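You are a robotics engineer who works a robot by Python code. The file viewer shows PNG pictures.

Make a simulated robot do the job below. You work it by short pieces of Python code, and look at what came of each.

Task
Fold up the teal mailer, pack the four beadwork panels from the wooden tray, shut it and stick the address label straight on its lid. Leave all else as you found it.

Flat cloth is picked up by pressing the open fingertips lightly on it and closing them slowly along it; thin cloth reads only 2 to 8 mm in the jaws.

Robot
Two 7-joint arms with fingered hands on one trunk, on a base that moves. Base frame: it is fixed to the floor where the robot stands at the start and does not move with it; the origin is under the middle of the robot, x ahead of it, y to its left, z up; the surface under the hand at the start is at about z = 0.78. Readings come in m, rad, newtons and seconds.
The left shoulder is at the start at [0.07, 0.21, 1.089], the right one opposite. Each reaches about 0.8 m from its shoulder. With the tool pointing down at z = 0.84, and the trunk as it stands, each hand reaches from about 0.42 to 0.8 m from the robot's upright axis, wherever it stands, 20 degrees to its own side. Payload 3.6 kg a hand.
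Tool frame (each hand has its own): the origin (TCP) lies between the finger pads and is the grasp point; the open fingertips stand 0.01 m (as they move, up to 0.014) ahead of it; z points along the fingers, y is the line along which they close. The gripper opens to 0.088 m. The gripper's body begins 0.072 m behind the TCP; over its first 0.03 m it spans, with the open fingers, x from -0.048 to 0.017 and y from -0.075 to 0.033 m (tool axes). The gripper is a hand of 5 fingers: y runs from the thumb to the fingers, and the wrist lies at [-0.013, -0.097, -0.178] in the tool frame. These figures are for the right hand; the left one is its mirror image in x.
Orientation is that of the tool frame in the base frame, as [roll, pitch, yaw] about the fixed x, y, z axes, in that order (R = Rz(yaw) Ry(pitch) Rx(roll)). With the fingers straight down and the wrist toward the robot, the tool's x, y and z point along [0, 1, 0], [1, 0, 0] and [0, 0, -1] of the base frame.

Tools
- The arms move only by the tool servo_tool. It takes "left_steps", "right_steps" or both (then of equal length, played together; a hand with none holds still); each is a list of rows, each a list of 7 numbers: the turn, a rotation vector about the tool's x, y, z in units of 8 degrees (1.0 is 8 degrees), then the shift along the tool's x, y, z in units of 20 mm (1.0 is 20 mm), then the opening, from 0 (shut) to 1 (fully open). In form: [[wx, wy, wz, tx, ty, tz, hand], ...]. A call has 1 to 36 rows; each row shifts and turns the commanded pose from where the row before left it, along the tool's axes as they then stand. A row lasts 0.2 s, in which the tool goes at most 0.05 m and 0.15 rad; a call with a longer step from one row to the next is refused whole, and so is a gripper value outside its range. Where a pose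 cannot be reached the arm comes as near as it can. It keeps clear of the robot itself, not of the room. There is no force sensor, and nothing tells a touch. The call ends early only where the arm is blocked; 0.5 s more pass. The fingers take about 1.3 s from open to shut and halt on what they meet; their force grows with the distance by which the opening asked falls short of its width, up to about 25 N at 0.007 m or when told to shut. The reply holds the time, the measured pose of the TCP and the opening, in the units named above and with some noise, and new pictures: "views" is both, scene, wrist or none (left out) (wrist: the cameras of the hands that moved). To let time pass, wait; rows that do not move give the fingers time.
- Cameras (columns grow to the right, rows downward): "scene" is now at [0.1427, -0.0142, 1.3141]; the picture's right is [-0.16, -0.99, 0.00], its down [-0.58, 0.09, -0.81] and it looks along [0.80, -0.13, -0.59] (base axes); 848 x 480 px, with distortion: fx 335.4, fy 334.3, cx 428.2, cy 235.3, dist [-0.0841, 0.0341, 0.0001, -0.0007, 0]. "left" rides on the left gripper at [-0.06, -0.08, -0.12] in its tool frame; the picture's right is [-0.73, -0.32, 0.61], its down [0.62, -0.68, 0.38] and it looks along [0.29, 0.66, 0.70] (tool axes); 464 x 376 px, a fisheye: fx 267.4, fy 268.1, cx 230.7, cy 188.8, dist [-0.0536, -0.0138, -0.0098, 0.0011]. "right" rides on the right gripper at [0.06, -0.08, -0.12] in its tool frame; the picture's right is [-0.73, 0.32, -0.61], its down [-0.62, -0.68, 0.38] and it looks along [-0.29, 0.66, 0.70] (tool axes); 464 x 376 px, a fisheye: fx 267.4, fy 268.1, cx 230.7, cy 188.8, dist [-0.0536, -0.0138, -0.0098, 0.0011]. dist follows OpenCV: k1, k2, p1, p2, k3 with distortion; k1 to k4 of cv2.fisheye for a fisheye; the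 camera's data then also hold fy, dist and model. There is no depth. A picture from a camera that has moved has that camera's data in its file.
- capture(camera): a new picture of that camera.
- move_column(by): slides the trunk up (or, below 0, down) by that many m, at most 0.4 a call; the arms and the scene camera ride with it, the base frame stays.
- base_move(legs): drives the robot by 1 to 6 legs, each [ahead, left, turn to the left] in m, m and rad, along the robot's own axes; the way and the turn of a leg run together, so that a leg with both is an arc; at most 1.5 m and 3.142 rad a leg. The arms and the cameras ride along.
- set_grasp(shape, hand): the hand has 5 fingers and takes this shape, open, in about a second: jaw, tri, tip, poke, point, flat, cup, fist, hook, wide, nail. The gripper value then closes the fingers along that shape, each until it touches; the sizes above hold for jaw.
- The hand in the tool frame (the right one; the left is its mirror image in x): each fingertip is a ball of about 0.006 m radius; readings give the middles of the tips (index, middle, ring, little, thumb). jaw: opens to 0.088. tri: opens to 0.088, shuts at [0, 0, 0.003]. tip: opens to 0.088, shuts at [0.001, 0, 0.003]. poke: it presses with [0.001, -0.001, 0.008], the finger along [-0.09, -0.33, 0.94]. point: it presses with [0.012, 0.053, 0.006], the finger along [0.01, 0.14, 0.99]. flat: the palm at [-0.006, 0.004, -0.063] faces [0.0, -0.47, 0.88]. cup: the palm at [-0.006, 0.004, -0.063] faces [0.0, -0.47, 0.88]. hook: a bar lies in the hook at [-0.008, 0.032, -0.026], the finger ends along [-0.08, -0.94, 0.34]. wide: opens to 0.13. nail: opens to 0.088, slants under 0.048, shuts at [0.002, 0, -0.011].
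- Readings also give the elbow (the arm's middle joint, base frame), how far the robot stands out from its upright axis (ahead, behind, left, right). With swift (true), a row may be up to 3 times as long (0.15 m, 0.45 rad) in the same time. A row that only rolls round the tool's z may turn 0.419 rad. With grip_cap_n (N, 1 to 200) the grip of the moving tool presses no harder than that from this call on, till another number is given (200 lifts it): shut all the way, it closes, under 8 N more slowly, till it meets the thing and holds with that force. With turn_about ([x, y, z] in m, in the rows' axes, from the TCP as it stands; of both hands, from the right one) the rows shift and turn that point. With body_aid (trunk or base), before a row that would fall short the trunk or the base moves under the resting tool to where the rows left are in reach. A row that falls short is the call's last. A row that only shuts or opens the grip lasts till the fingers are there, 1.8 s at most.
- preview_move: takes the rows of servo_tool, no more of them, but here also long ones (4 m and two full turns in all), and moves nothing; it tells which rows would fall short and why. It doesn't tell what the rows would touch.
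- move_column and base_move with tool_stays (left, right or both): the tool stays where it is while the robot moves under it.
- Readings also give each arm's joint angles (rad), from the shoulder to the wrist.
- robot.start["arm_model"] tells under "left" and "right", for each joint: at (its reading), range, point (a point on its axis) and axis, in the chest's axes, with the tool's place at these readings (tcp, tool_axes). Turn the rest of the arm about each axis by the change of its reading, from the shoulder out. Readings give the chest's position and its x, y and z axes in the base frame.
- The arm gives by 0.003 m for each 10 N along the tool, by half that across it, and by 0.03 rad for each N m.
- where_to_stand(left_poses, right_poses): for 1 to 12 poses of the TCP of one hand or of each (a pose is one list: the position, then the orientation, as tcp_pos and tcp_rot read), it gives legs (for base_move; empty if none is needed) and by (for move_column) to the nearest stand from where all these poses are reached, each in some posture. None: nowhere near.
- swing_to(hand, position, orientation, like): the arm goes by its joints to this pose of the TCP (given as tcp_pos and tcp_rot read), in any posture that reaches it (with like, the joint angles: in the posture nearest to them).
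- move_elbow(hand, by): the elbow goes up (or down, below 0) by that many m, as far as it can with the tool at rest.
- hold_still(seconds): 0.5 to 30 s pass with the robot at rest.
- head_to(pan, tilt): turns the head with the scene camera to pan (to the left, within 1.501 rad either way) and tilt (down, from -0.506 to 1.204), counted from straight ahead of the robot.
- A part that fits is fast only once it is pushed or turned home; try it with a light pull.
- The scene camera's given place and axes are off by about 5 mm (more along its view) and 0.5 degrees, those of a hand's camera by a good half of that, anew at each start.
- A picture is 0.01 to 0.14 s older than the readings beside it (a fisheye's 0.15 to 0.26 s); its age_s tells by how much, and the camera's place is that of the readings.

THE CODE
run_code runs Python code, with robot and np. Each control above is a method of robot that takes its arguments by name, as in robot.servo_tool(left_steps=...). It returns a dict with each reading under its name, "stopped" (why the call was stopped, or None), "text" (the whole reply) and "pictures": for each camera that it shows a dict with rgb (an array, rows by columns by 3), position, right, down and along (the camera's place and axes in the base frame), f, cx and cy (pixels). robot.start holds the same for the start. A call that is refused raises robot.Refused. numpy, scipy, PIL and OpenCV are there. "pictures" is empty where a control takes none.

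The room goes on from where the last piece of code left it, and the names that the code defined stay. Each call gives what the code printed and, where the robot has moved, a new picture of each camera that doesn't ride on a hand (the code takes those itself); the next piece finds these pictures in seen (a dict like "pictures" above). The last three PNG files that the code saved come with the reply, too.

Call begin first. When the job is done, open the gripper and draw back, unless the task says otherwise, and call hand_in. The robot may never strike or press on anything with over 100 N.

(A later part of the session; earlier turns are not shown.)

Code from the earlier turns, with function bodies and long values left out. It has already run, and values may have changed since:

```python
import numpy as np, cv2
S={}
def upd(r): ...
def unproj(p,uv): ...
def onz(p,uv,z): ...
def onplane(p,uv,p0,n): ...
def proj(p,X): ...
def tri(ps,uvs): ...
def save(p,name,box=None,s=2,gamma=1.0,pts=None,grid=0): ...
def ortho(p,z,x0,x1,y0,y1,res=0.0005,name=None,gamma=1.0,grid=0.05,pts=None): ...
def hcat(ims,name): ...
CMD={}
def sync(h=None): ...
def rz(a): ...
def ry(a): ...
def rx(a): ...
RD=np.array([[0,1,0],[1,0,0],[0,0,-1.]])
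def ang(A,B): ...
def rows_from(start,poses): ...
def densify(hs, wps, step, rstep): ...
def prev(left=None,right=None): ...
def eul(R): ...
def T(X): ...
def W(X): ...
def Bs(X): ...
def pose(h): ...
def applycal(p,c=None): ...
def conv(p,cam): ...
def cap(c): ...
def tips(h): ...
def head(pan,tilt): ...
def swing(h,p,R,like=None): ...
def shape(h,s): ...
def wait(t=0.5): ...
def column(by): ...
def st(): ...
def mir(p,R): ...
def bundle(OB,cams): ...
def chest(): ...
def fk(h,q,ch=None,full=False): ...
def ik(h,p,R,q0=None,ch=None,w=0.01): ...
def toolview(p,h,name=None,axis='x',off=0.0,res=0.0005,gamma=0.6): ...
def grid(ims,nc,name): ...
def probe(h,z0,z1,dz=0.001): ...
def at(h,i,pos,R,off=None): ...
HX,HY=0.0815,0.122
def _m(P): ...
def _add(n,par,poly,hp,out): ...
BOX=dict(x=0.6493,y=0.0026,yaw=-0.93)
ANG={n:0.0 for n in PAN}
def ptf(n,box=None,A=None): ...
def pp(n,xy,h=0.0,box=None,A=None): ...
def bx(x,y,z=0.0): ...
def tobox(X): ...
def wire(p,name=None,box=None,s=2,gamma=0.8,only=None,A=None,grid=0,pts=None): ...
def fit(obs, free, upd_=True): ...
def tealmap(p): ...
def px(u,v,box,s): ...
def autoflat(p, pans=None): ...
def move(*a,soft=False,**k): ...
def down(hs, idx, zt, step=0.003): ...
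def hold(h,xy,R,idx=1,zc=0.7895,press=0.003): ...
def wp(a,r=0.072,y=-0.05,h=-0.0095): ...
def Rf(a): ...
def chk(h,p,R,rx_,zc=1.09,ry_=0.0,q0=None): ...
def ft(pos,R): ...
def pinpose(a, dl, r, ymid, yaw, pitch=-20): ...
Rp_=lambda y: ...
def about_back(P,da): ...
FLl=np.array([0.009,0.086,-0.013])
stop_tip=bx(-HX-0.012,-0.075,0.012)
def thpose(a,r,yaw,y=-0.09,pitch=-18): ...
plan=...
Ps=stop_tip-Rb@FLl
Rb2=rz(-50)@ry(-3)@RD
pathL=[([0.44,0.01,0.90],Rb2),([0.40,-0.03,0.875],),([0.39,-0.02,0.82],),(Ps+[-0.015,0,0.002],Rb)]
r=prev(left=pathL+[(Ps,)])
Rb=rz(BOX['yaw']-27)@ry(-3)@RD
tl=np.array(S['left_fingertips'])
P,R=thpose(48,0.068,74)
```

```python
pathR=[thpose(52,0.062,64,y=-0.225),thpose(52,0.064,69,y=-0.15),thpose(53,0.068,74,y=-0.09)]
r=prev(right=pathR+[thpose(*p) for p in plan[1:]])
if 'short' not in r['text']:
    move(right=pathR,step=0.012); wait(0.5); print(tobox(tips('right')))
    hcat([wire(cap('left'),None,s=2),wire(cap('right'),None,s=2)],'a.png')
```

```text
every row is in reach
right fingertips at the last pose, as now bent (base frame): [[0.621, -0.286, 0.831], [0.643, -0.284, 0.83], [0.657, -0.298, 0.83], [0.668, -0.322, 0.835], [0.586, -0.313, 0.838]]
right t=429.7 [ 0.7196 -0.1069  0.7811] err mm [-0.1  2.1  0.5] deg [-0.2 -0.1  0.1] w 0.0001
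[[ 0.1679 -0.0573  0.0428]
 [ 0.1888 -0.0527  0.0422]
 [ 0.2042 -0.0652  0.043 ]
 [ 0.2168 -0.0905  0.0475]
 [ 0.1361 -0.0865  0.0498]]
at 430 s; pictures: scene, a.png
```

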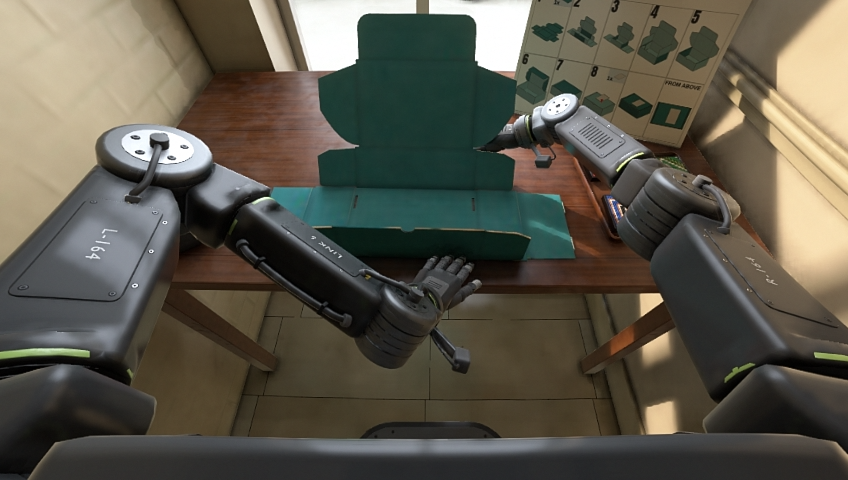

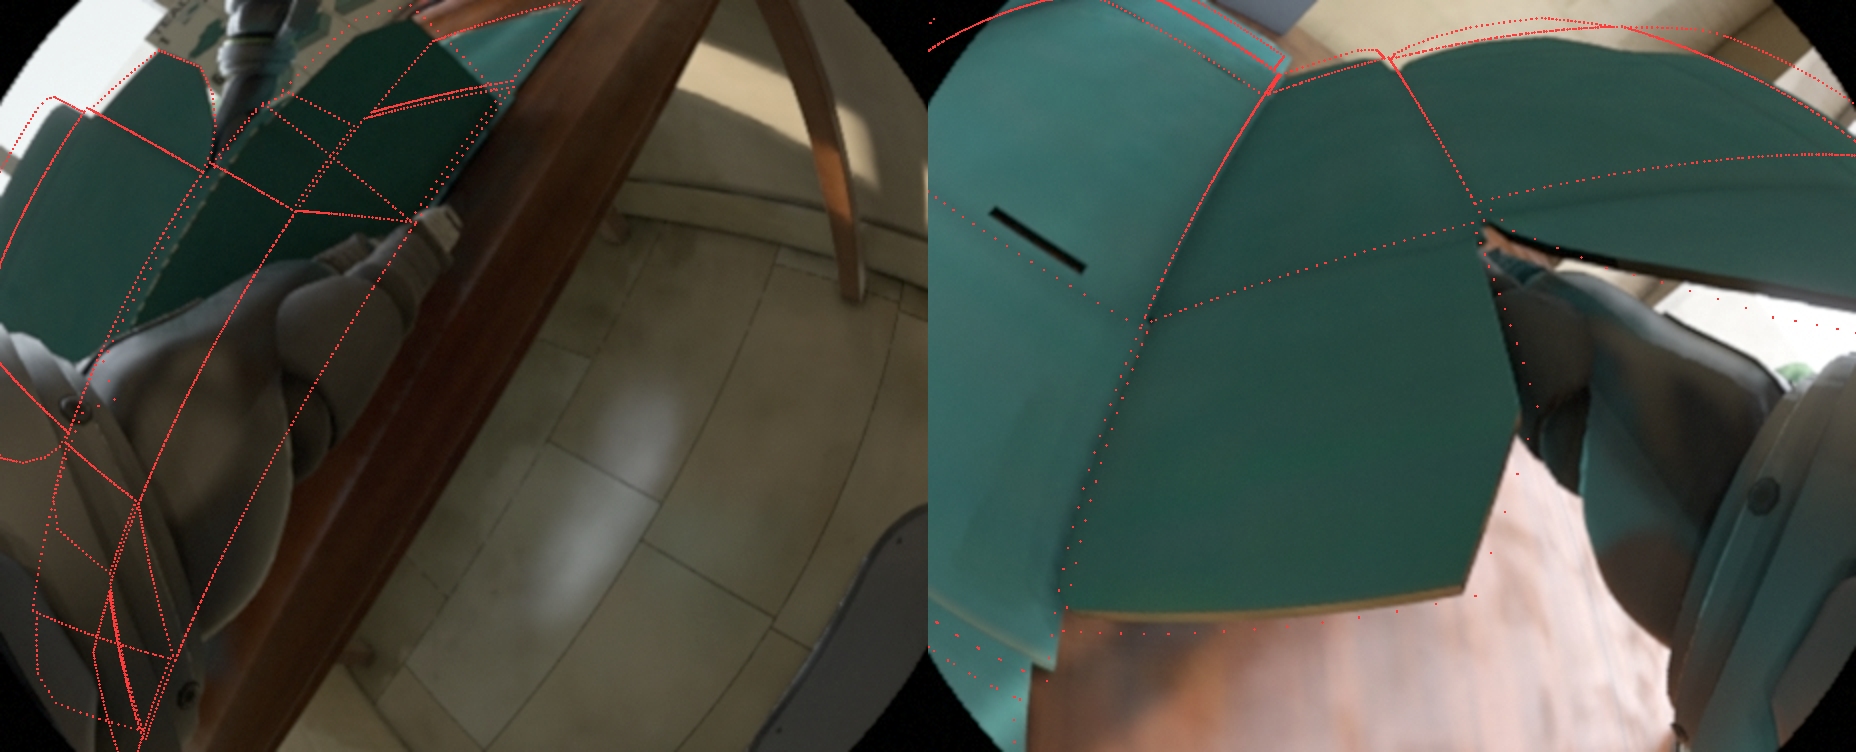

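```python
plan=[(60,0.074,77),(68,0.074,80),(76,0.073,83),(84,0.071,85),(92,0.069,87),(100,0.067,88),(107,0.066,88)]
move(right=[thpose(*p) for p in plan],step=0.005); wait(0.5); print(tobox(tips('right')),tobox(tips('left')))
ANG.update(B=105,lid=0)
grid([wire(cap('scene'),None,box=(220,0,700,330),s=2),wire(cap('left'),None,s=1.8),wire(cap('right'),None,s=1.8)],2,'a.png')
```

```text
right t=433.8 [ 0.6699 -0.0994  0.7965] err mm [-0.1  0.6 -1.4] deg [-0.1  0.1 -0. ] w 0.0001
[[ 0.1009 -0.0506  0.0584]
 [ 0.1202 -0.0411  0.0578]
 [ 0.1381 -0.0495  0.0585]
 [ 0.1563 -0.0711  0.0628]
 [ 0.0754 -0.0864  0.0656]] [[-0.1076 -0.0976  0.0132]
 [-0.091  -0.0849  0.0091]
 [-0.092  -0.0645  0.0094]
 [-0.0985 -0.0388  0.0222]
 [-0.1484 -0.1032  0.0291]]
at 434 s; pictures: scene, a.png
```

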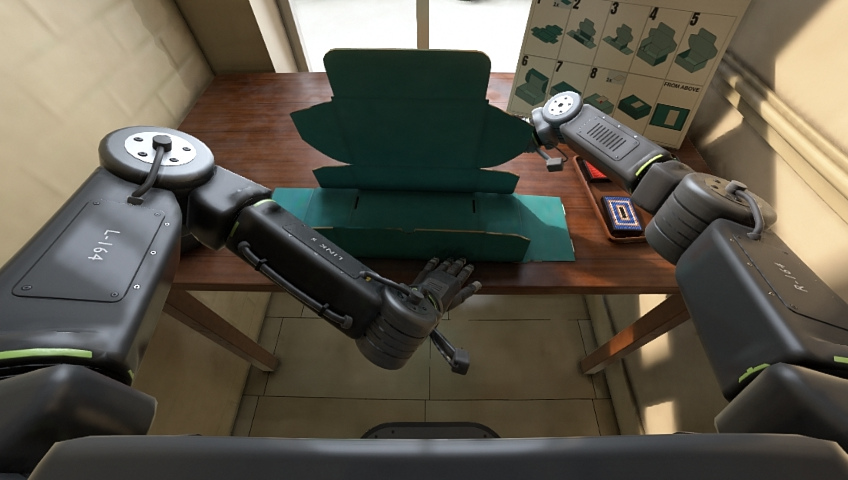

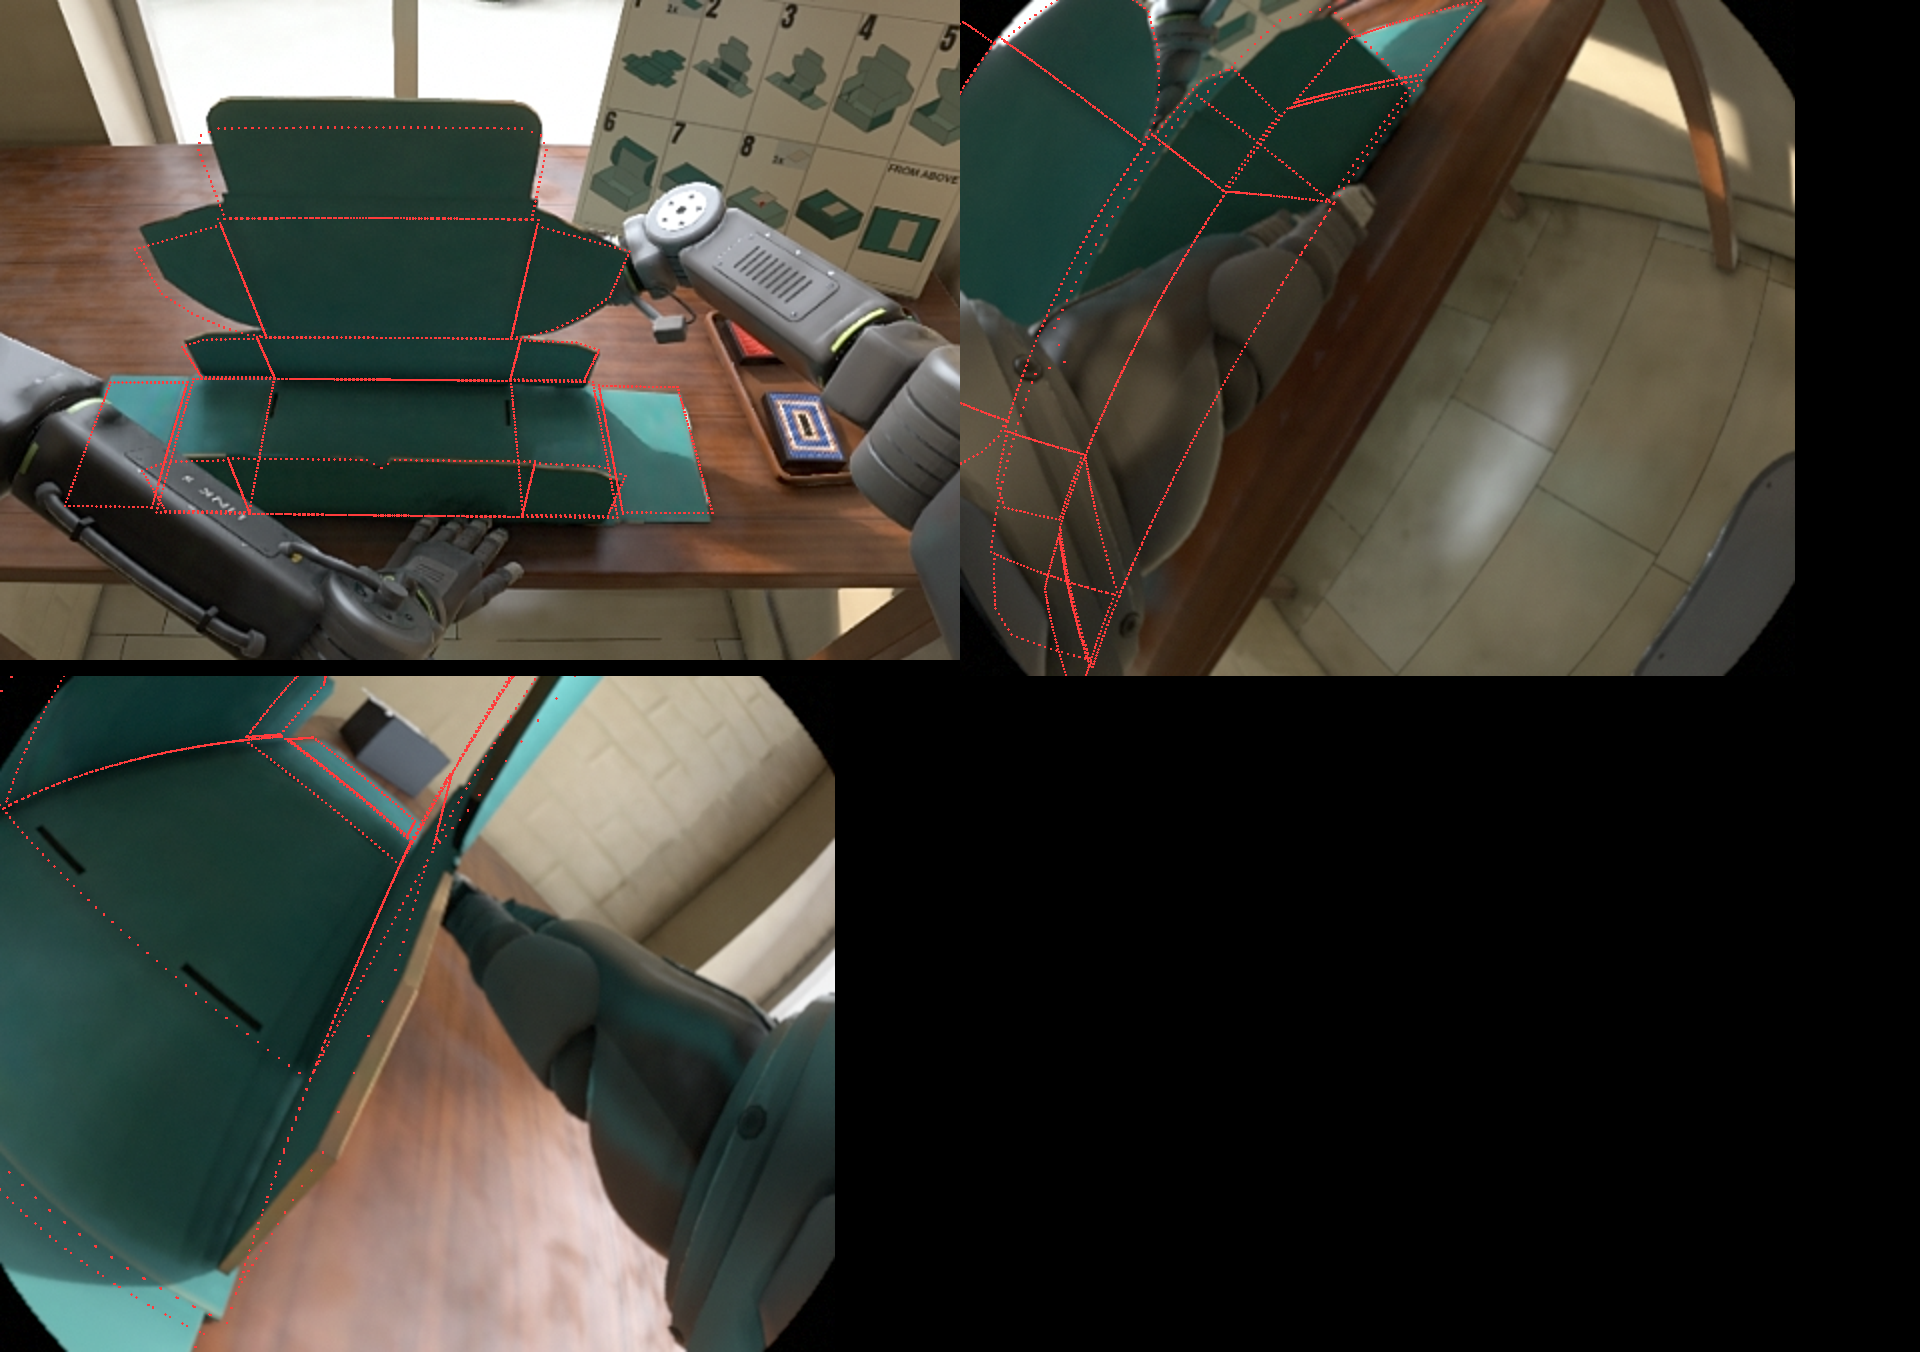

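```python
Q=cap('scene'); autoflat(Q,['iL','iR'])
move(right=[thpose(a,0.066,88) for a in (112,118,124,130,135)],step=0.005); wait(0.5); print(tobox(tips('right'))[4],tobox(tips('left'))[1:3])
ANG.update(B=128,lid=2); Q=cap('scene'); Rr=cap('right'); autoflat(Q,['iL','iR'])
hcat([wire(Q,None,box=(220,60,620,330),s=2.7,grid=20),wire(Rr,None,s=1.8)],'a.png')
```

```text
{'x': 0.5650080391762137, 'y': 0.023556764590411266, 'yaw': -3.226037276888965} 24 0.8560575922500007
right t=437.1 [ 0.6365 -0.1018  0.786 ] err mm [0.1 0.9 0.6] deg [ 0.1 -0.1 -0.1] w 0.0001
[ 0.0544 -0.0861  0.0563] [[-0.0882 -0.0883  0.0101]
 [-0.0903 -0.0671  0.0096]]
{'x': 0.5663482096435729, 'y': 0.023829302170336058, 'yaw': -3.5410165669269253} 24 0.8587850440982607
at 438 s; pictures: scene, a.png
```

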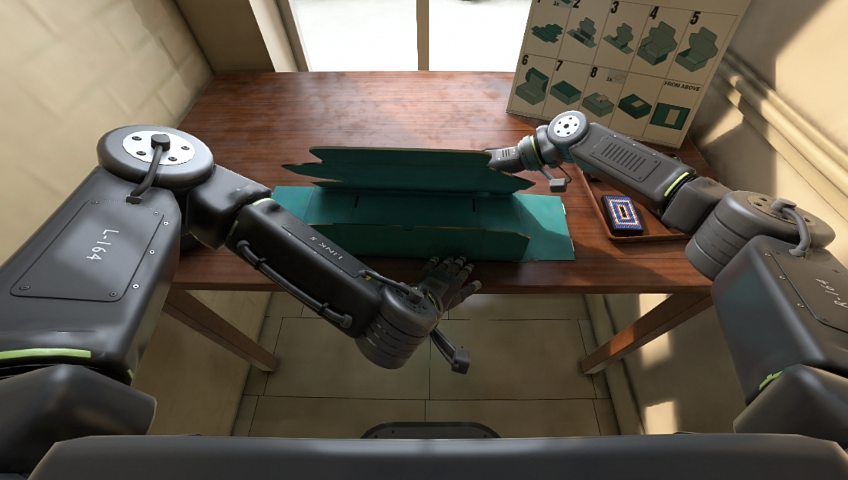

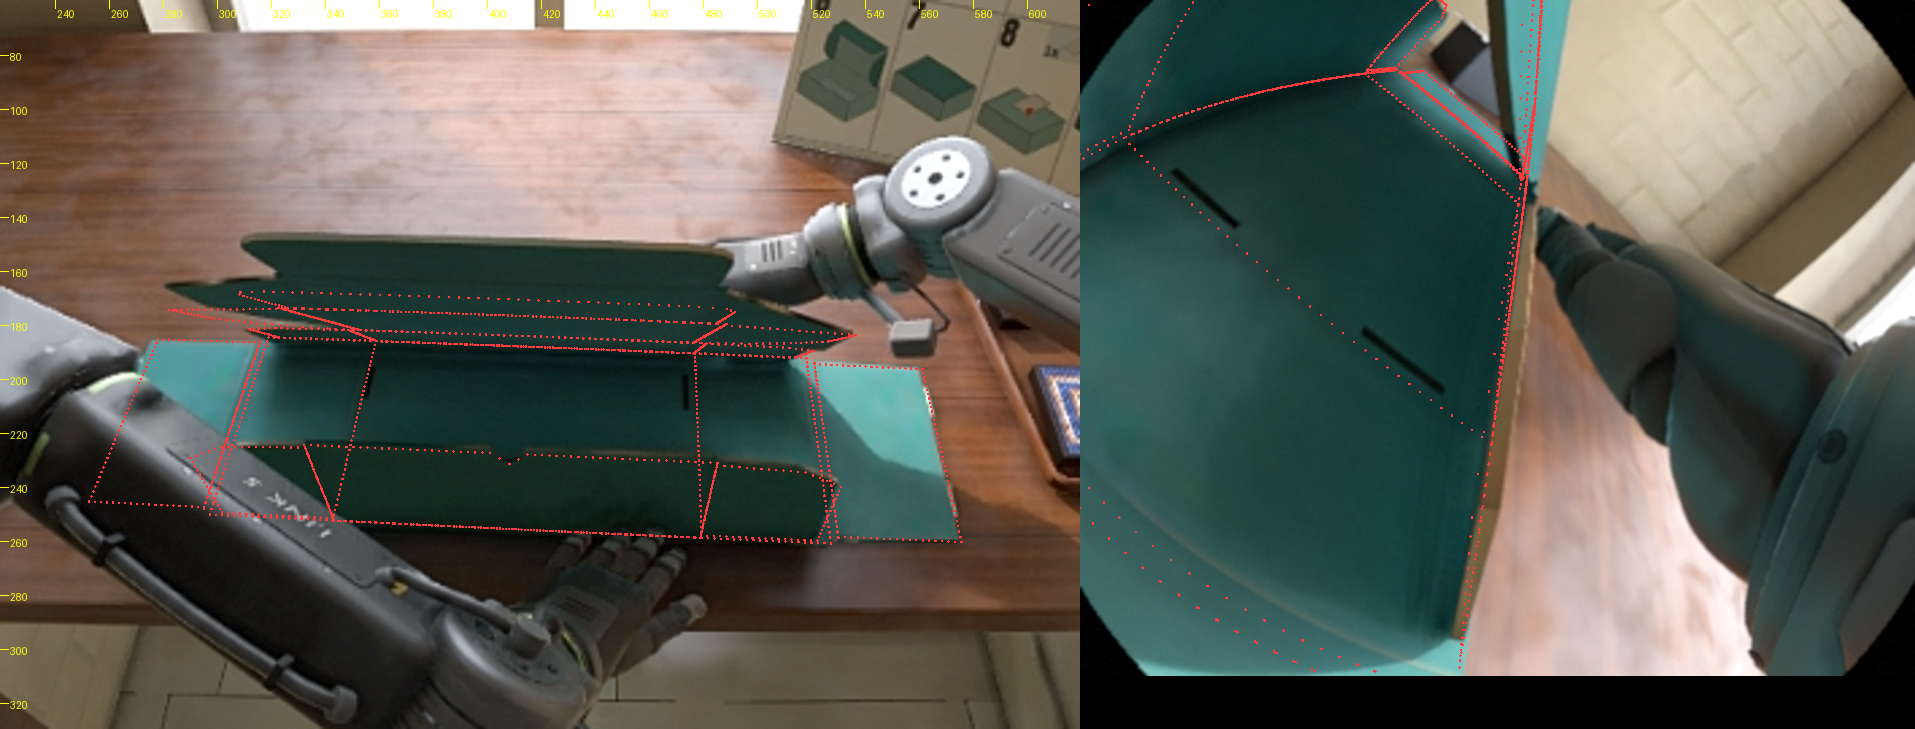

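```python
fit([(Q,'tuck',(.401,0.0),px(490,238,(220,60),2.7)),(Q,'dL',(.290,.185),px(165,286,(220,60),2.7))],['B'],False)
move(right=[thpose(a,0.066,88) for a in (140,144)],step=0.004); wait(0.5)
a1=wire(cap('scene'),None,box=(220,60,620,330),s=2.3)
move(right=[thpose(a,0.066,88) for a in (135,125,115,105,95,87)]+[thpose(80,0.066,84)],step=0.006)
move(right=[thpose(80,0.066,74,y=-0.2),thpose(80,0.08,62,y=-0.27)],step=0.012); wait(0.5)
ANG.update(B=88,lid=0); Q=cap('scene'); Rr=cap('right'); autoflat(Q,['iL','iR'])
grid([a1,wire(Q,None,box=(220,0,620,330),s=2.3,grid=20),wire(Rr,None,s=2)],2,'a.png')
```

```text
{'B': 123.7} res [-3.3  0.7  2.1 -1.7]
right t=439.0 [ 0.6292 -0.0991  0.781 ] err mm [-0.1  3.3  2.5] deg [0.4 0.1 0.1] w 0.0001
right t=443.6 [ 0.6926 -0.1081  0.7958] err mm [-2.7  0.8  0.4] deg [ 0.1 -0.2  0.1] w 0.0001
right t=448.3 [ 0.6684 -0.2965  0.8082] err mm [-2.1  1.7 -0.9] deg [-0.   0.   0.1] w 0.0001
{'x': 0.5668534601575203, 'y': 0.023567829827244865, 'yaw': -3.3508626171457156} 24 0.9770491654690427
at 449 s; pictures: scene, a.png
```

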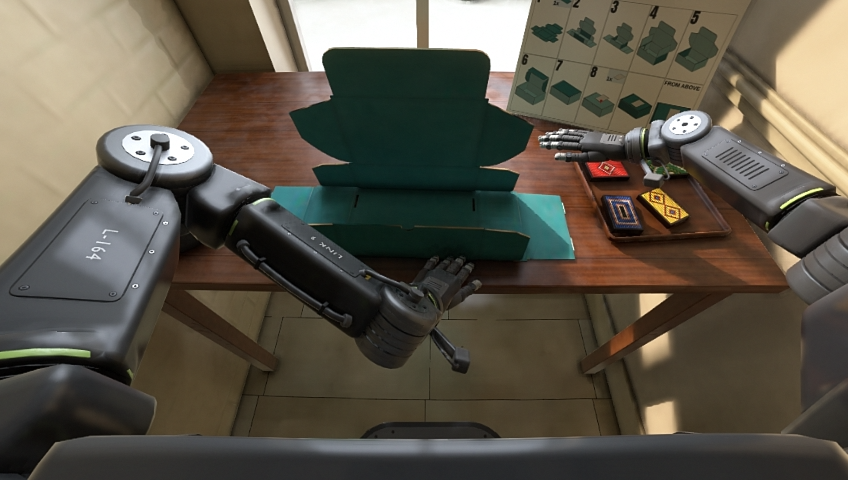

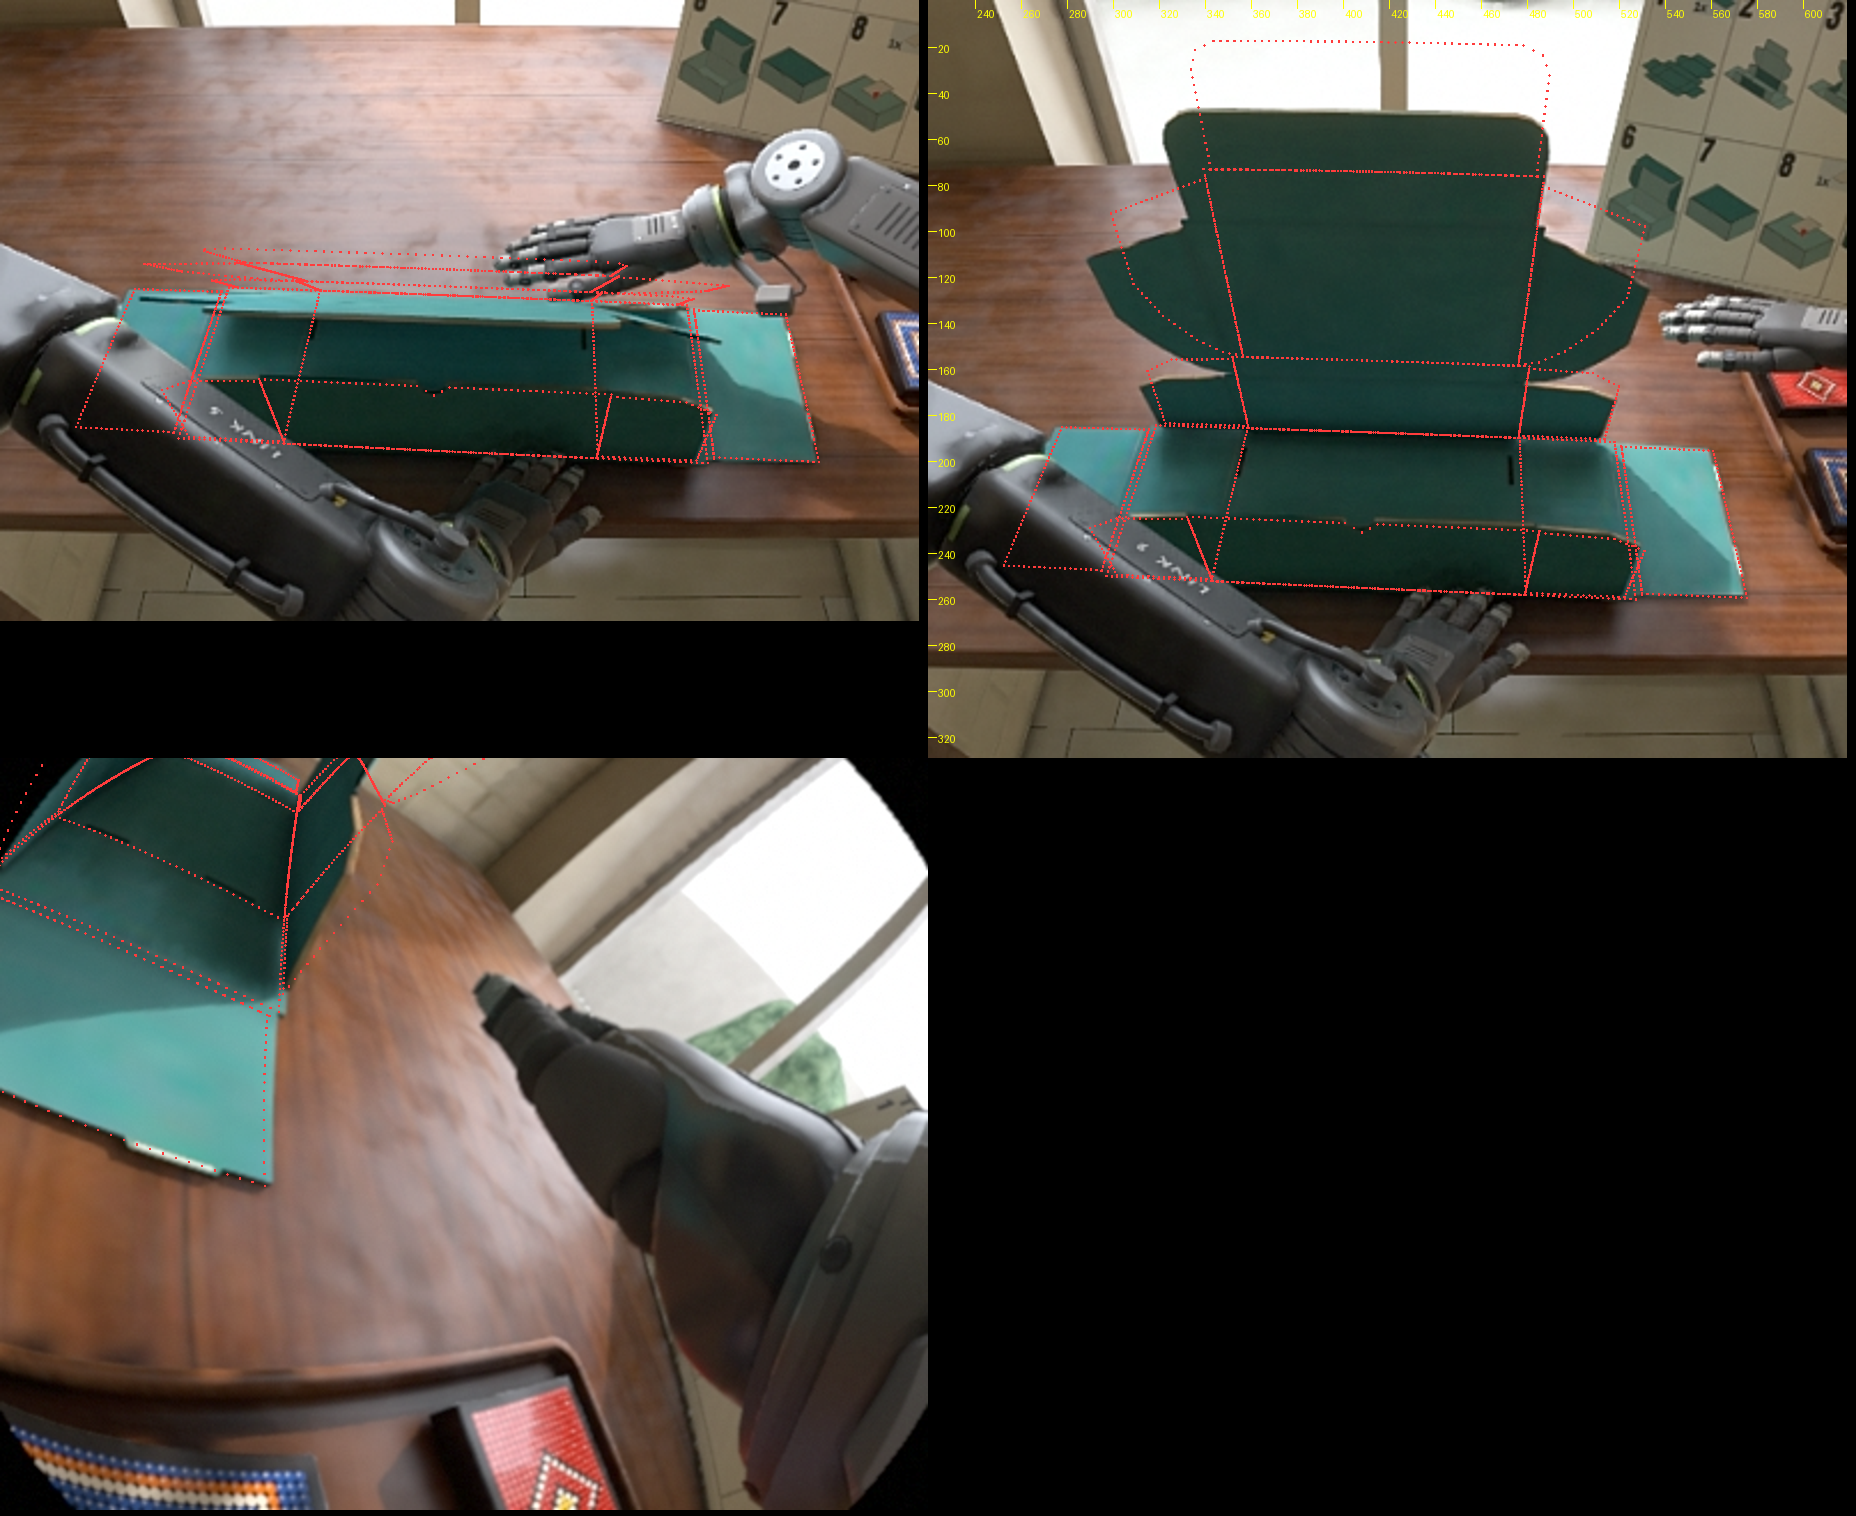

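```python
fit([(Q,'dL',(.290,.185),px(1088-928,259,(220,0),2.3)),(Q,'eBR',(.146,-.197),px(1617-928,400,(220,0),2.3)),(Q,'eBL',(.146,.197),px(1142-928,386,(220,0),2.3)),(Q,'lid',(.3225,.112),px(1182-928,218,(220,0),2.3))],['B','lid'])
move(left=[(CMD['left'][0]+[-0.012,0,0.003],),([0.39,-0.02,0.82],Rb2),([0.40,-0.03,0.88],),([0.46,0.03,0.92],)],right=[([0.64,-0.31,0.87],),([0.60,-0.32,0.89],),([0.55,-0.32,0.9],),([0.52,-0.32,0.9],rz(45)@ry(-20)@RD)],step=0.02)
r=upd(robot.base_move(legs=[[-0.04,0,0]])); sync(); print(chest()[0])
shape('left','jaw'); shape('right','point'); move(left=[(None,None,0.25)])
Q=cap('scene'); autoflat(Q,['iL','iR'])
def hold(h,xy,R,press=0.004):
    P=bx(*xy)
    move(**{h:[([P[0],P[1],0.90],R),([P[0],P[1],0.82],),([P[0],P[1],0.799],)]},step=0.015,quiet=True)
    zmin=tips(h)[:,2].min()
    move(**{h:[(CMD[h][0]+[0,0,0.7895-press-zmin],)]},step=0.003); print(tips(h)[:,2])
hold('left',(-0.005,0.045),rz(BOX['yaw']-62)@RD)
wire(cap('scene'),'a.png',box=(220,0,620,330),s=3); st()
```

```text
{'B': 102.0, 'lid': -1.6} res [ 1.9 -0.4  1.7  0.6  0.6 -0.4  1.9  1.3]
left t=452.8 [0.4632 0.0302 0.9191] err mm [ 3.2  0.2 -0.9] deg [-0.   0.1  0.2] w 0.0807
right t=452.8 [ 0.5167 -0.3174  0.9008] err mm [-3.3  2.6  0.8] deg [ 0.2 -0.3 -0.1] w 0.0001
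[ 0.0152 -0.0035  1.0864]
left jaw [[-0.0062, 0.0516, 0.0012], [0.0097, 0.0514, 0.0027], [0.0231, 0.0514, -0.0013], [0.0373, 0.0513, -0.0179], [-0.0089, -0.0438, 0.0029]]
right point [[0.0122, 0.0581, -0.0025], [-0.0083, -0.0064, -0.0447], [-0.0214, -0.0091, -0.047], [-0.0328, -0.009, -0.0512], [0.0161, 0.0289, -0.0228]]
left t=457.4 [0.4218 0.03   0.9179] err mm [-2.7 -1.5 -1.1] deg [-0.  -0.  -0.1] w 0.0309
{'x': 0.5633687814107566, 'y': 0.025238282534959633, 'yaw': -2.671353658923449} 26 0.9184625737817382
left t=463.0 [0.5588 0.0699 0.7929] err mm [-1.7 -0.5  4.1] deg [-0.1 -0.2  0.1] w 0.0222
[0.7902 0.7906 0.793  0.8029 0.791 ]
left [0.5588 0.0699 0.7929] q [1.656, 0.607, -2.072, 1.587, 1.861, -0.489, -0.335] elb [0.3518 0.3621 1.0951] w 0.0222
right [ 0.4774 -0.3187  0.9002] q [1.203, 1.59, -1.381, 1.998, 2.149, -0.532, -0.789] elb [ 0.1028 -0.5199  1.0819] w 0.0807
at 463 s; pictures: scene, a.png
```

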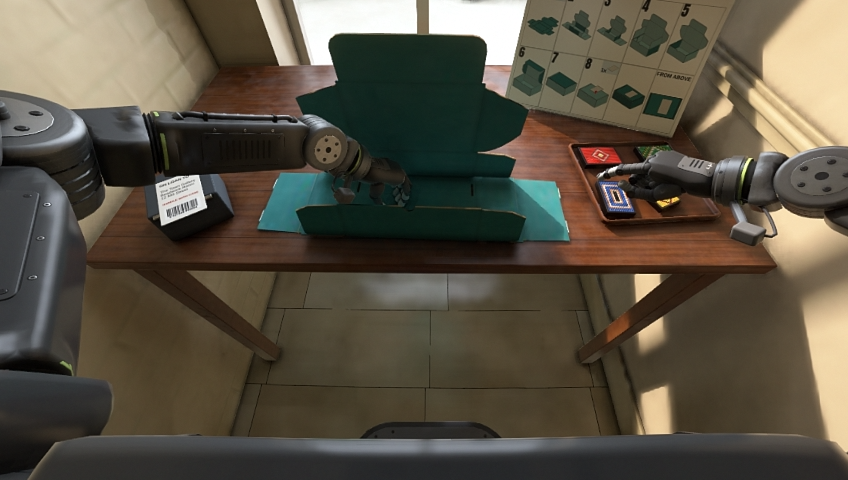

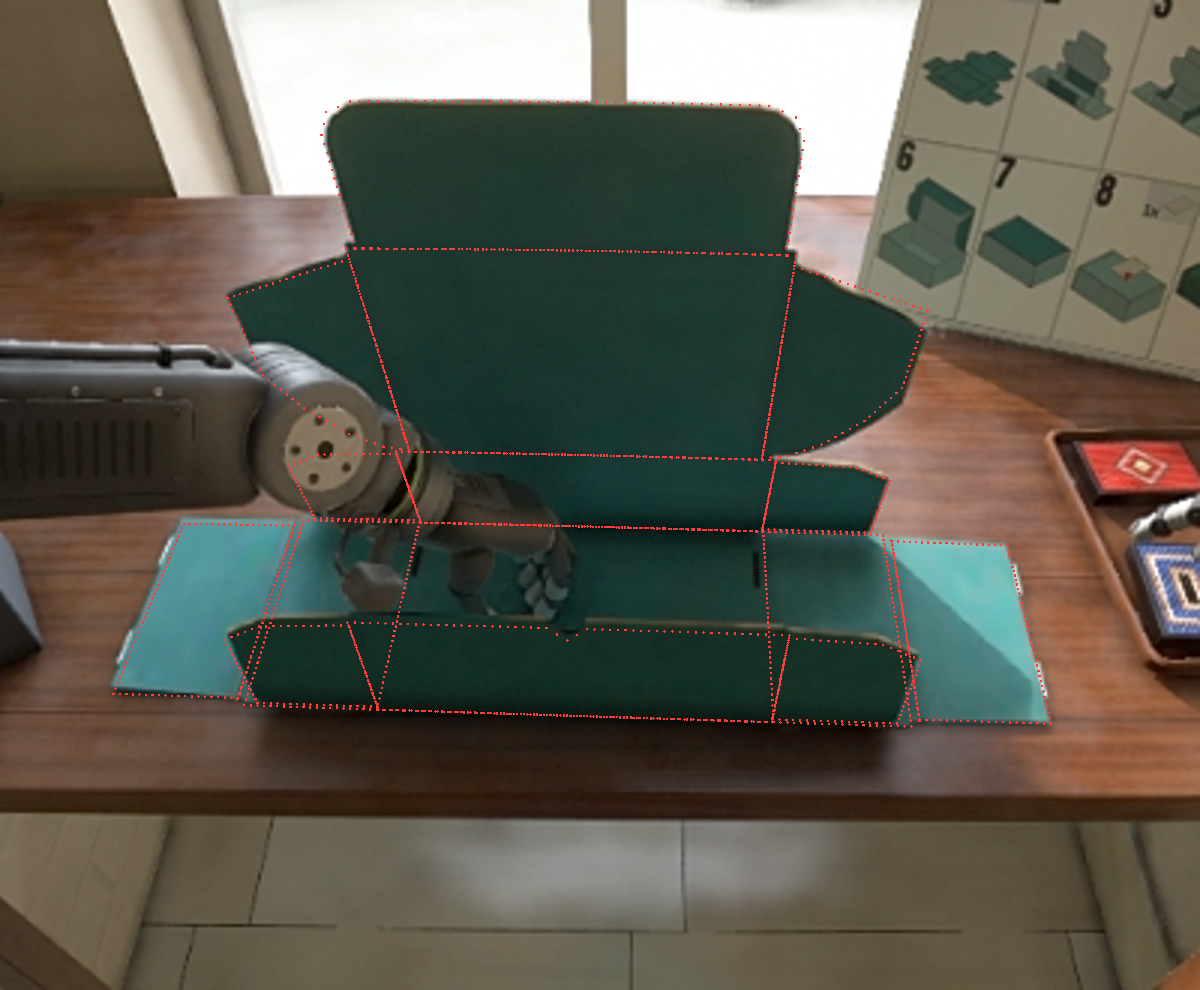

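```python
ANG['F']=92
def earpose(h,wall,a,yaw,r=0.058,zh=0.037,pitch=-30,hh=-0.0095,wa=None):
    s=1 if h=='left' else -1; n='e'+wall+('L' if s==1 else 'R')
    R=rz(BOX['yaw']-s*yaw)@ry(pitch)@RD; A={n:a}
    if wa is not None: A[wall]=wa
    X=pp(n,((HX+zh)*(1 if wall=='B' else -1),s*(0.121+r)),hh,A=A)
    return (X-R@np.array([-s*0.011,0.053,0.0]),R)
def fy(a): return 48+42*min(a,110)/110
w=earpose('right','F',-15,48)
move(right=[(w[0]+[-0.01,-0.03,0.07],w[1]),w],step=0.02); print(tobox(tips('right')[0]),S['right_fingertips'][0])
move(right=[earpose('right','F',a,fy(a)) for a in list(range(0,121,10))+[124]],step=0.008); wait(0.5); print(tobox(tips('right')[0]))
ANG['eFR']=120; a1=wire(cap('scene'),None,box=(400,120,620,280),s=4); r1=wire(cap('right'),None,s=2)
move(right=[earpose('right','F',a,90) for a in (110,95,80,70)]+[earpose('right','F',70,75,hh=-0.06,zh=0.06)],step=0.01); wait(0.5)
ANG['eFR']=85; Q=cap('scene'); Rr=cap('right')
grid([a1,wire(Q,None,box=(400,120,620,280),s=4,grid=20),r1,wire(Rr,None,s=2)],2,'a.png')
```

```text
right t=466.8 [ 0.4269 -0.1865  0.7938] err mm [ 0.3 -1.9 -0.5] deg [ 0.2 -0.   0.2] w 0.0807
[-0.1045 -0.1773  0.0362] [0.0108, 0.0516, 0.0006]
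right t=472.8 [ 0.5415 -0.1162  0.7914] err mm [ 0.6  0.  -0.2] deg [-0.1  0.1 -0.2] w 0.0807
[-0.0256 -0.0966  0.0347]
right t=476.8 [ 0.5048 -0.2165  0.8151] err mm [-0.5  0.2 -0.2] deg [-0.2 -0.3  0.1] w 0.0807
at 477 s; pictures: scene, a.png
```

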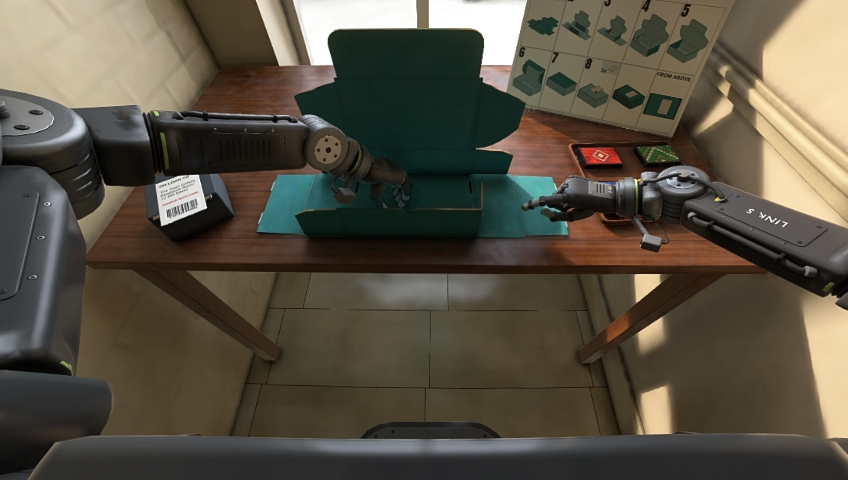

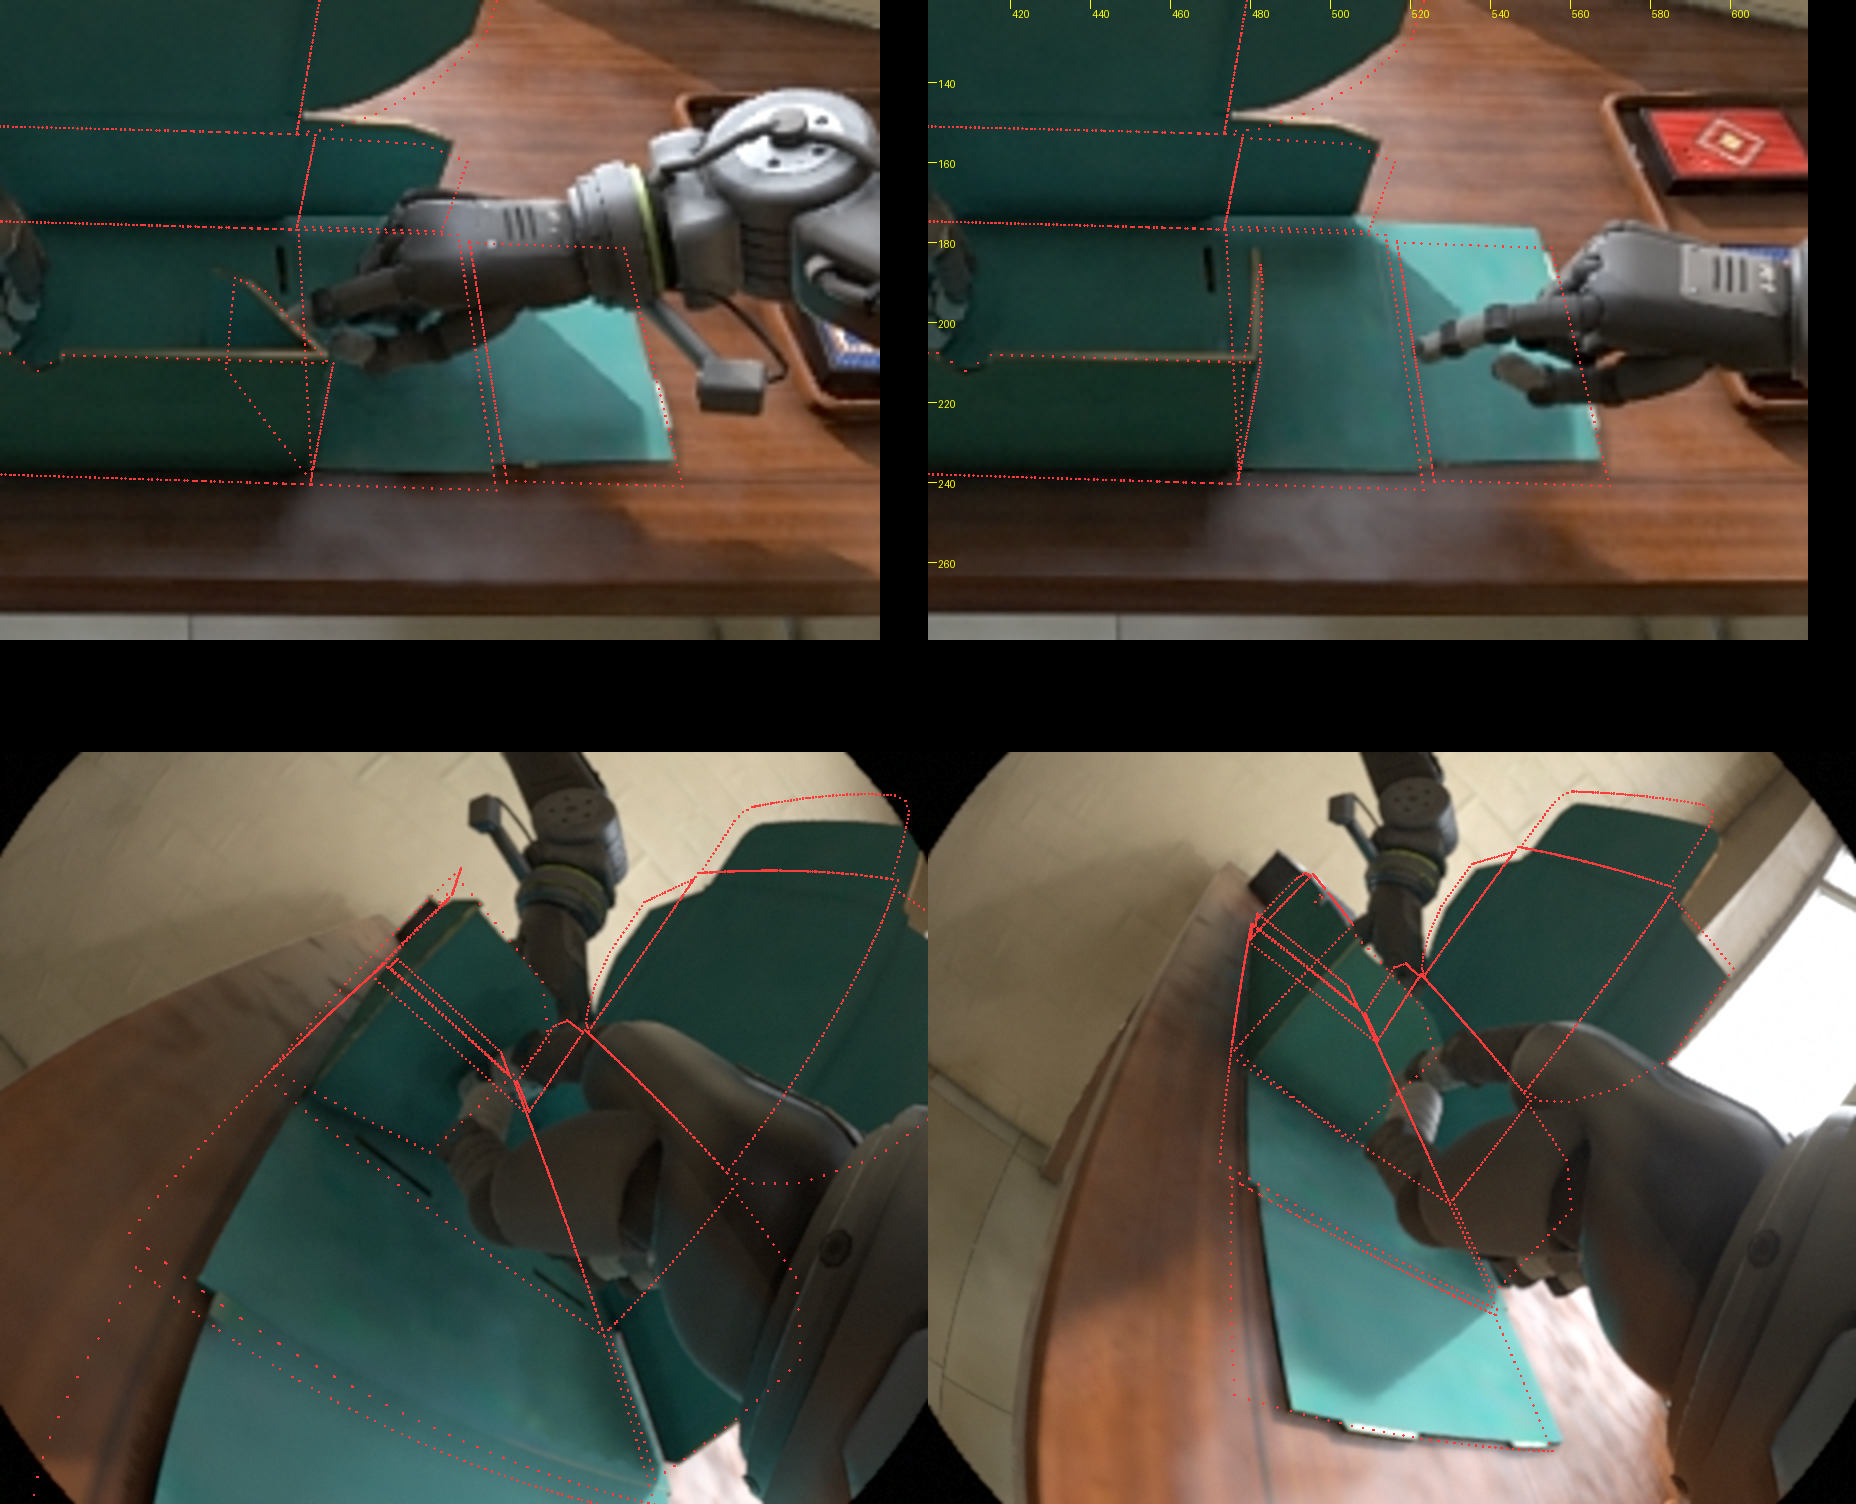

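```python
autoflat(Q,['iL','iR'])
move(left=[(CMD['left'][0]+[0,0,-0.002],)],step=0.003)
def bwa(a): return 103-11*min(max(a,0),70)/70
def by_(a): return 72-10*min(max(a,0),120)/120
w=earpose('right','B',-18,70,r=0.063,wa=101)
pathR=[(w[0]+[-0.06,-0.09,0.03],rz(-8)@w[1]),(w[0]+[0,-0.05,0.005],rz(-4)@w[1]),w]
arc=[earpose('right','B',a,by_(a),r=0.063-0.005*min(a,90)/90,wa=bwa(a)) for a in list(range(0,121,10))+[126]]
r=prev(right=pathR+arc)
if 'short' not in r['text']:
    move(right=pathR,step=0.015); r0=wire(cap('right'),None,s=2)
    move(right=arc,step=0.008); wait(0.5)
    ANG.update(eBR=122,B=92); a1=wire(cap('scene'),None,box=(400,100,620,260),s=4)
    move(right=[earpose('right','B',a,66,wa=92) for a in (110,95,80,70)]+[earpose('right','B',70,66,hh=-0.07,zh=0.05,wa=92)],step=0.01)
    move(right=[(CMD['right'][0]+[-0.06,-0.03,0.03],)]); wait(0.5)
    ANG['eBR']=85; Q=cap('scene'); Rr=cap('right'); autoflat(Q,['iL','iR'])
    grid([a1,wire(Q,None,box=(400,100,620,260),s=4,grid=20),r0,wire(Rr,None,s=2)],2,'a.png')
```

```text
{'x': 0.5691435608090287, 'y': 0.032182016244972564, 'yaw': -1.0103875773188133} 30 0.7756355672943461
left t=477.9 [0.5583 0.0672 0.7933] err mm [-2.2 -3.2  6.5] deg [ 0.1 -0.1  0.3] w 0.0216
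every row is in reach
right fingertips at the last pose, as now bent (base frame): [[0.573, -0.31, 0.817], [0.534, -0.376, 0.83], [0.541, -0.388, 0.832], [0.546, -0.397, 0.836], [0.547, -0.332, 0.824]]
right t=482.0 [ 0.6629 -0.1937  0.7983] err mm [0.7 0.7 0. ] deg [-0.1 -0.2 -0.2] w 0.0807
right t=488.2 [ 0.5831 -0.1146  0.7929] err mm [ 0.5 -6.3  1.3] deg [ 0.4  0.  -0.7] w 0.0807
right t=493.1 [ 0.6058 -0.2219  0.8071] err mm [ 0.5 -0.4  1.7] deg [ 0.2 -0.1 -0.1] w 0.0
right t=494.3 [ 0.5459 -0.2514  0.8353] err mm [ 0.6  0.1 -0.1] deg [ 0.2 -0.1 -0.1] w 0.0
{'x': 0.4968855999965646, 'y': -0.1230328608523415, 'yaw': -10.750682297020573} 6 0.2717027461740782
at 495 s; pictures: scene, a.png
```

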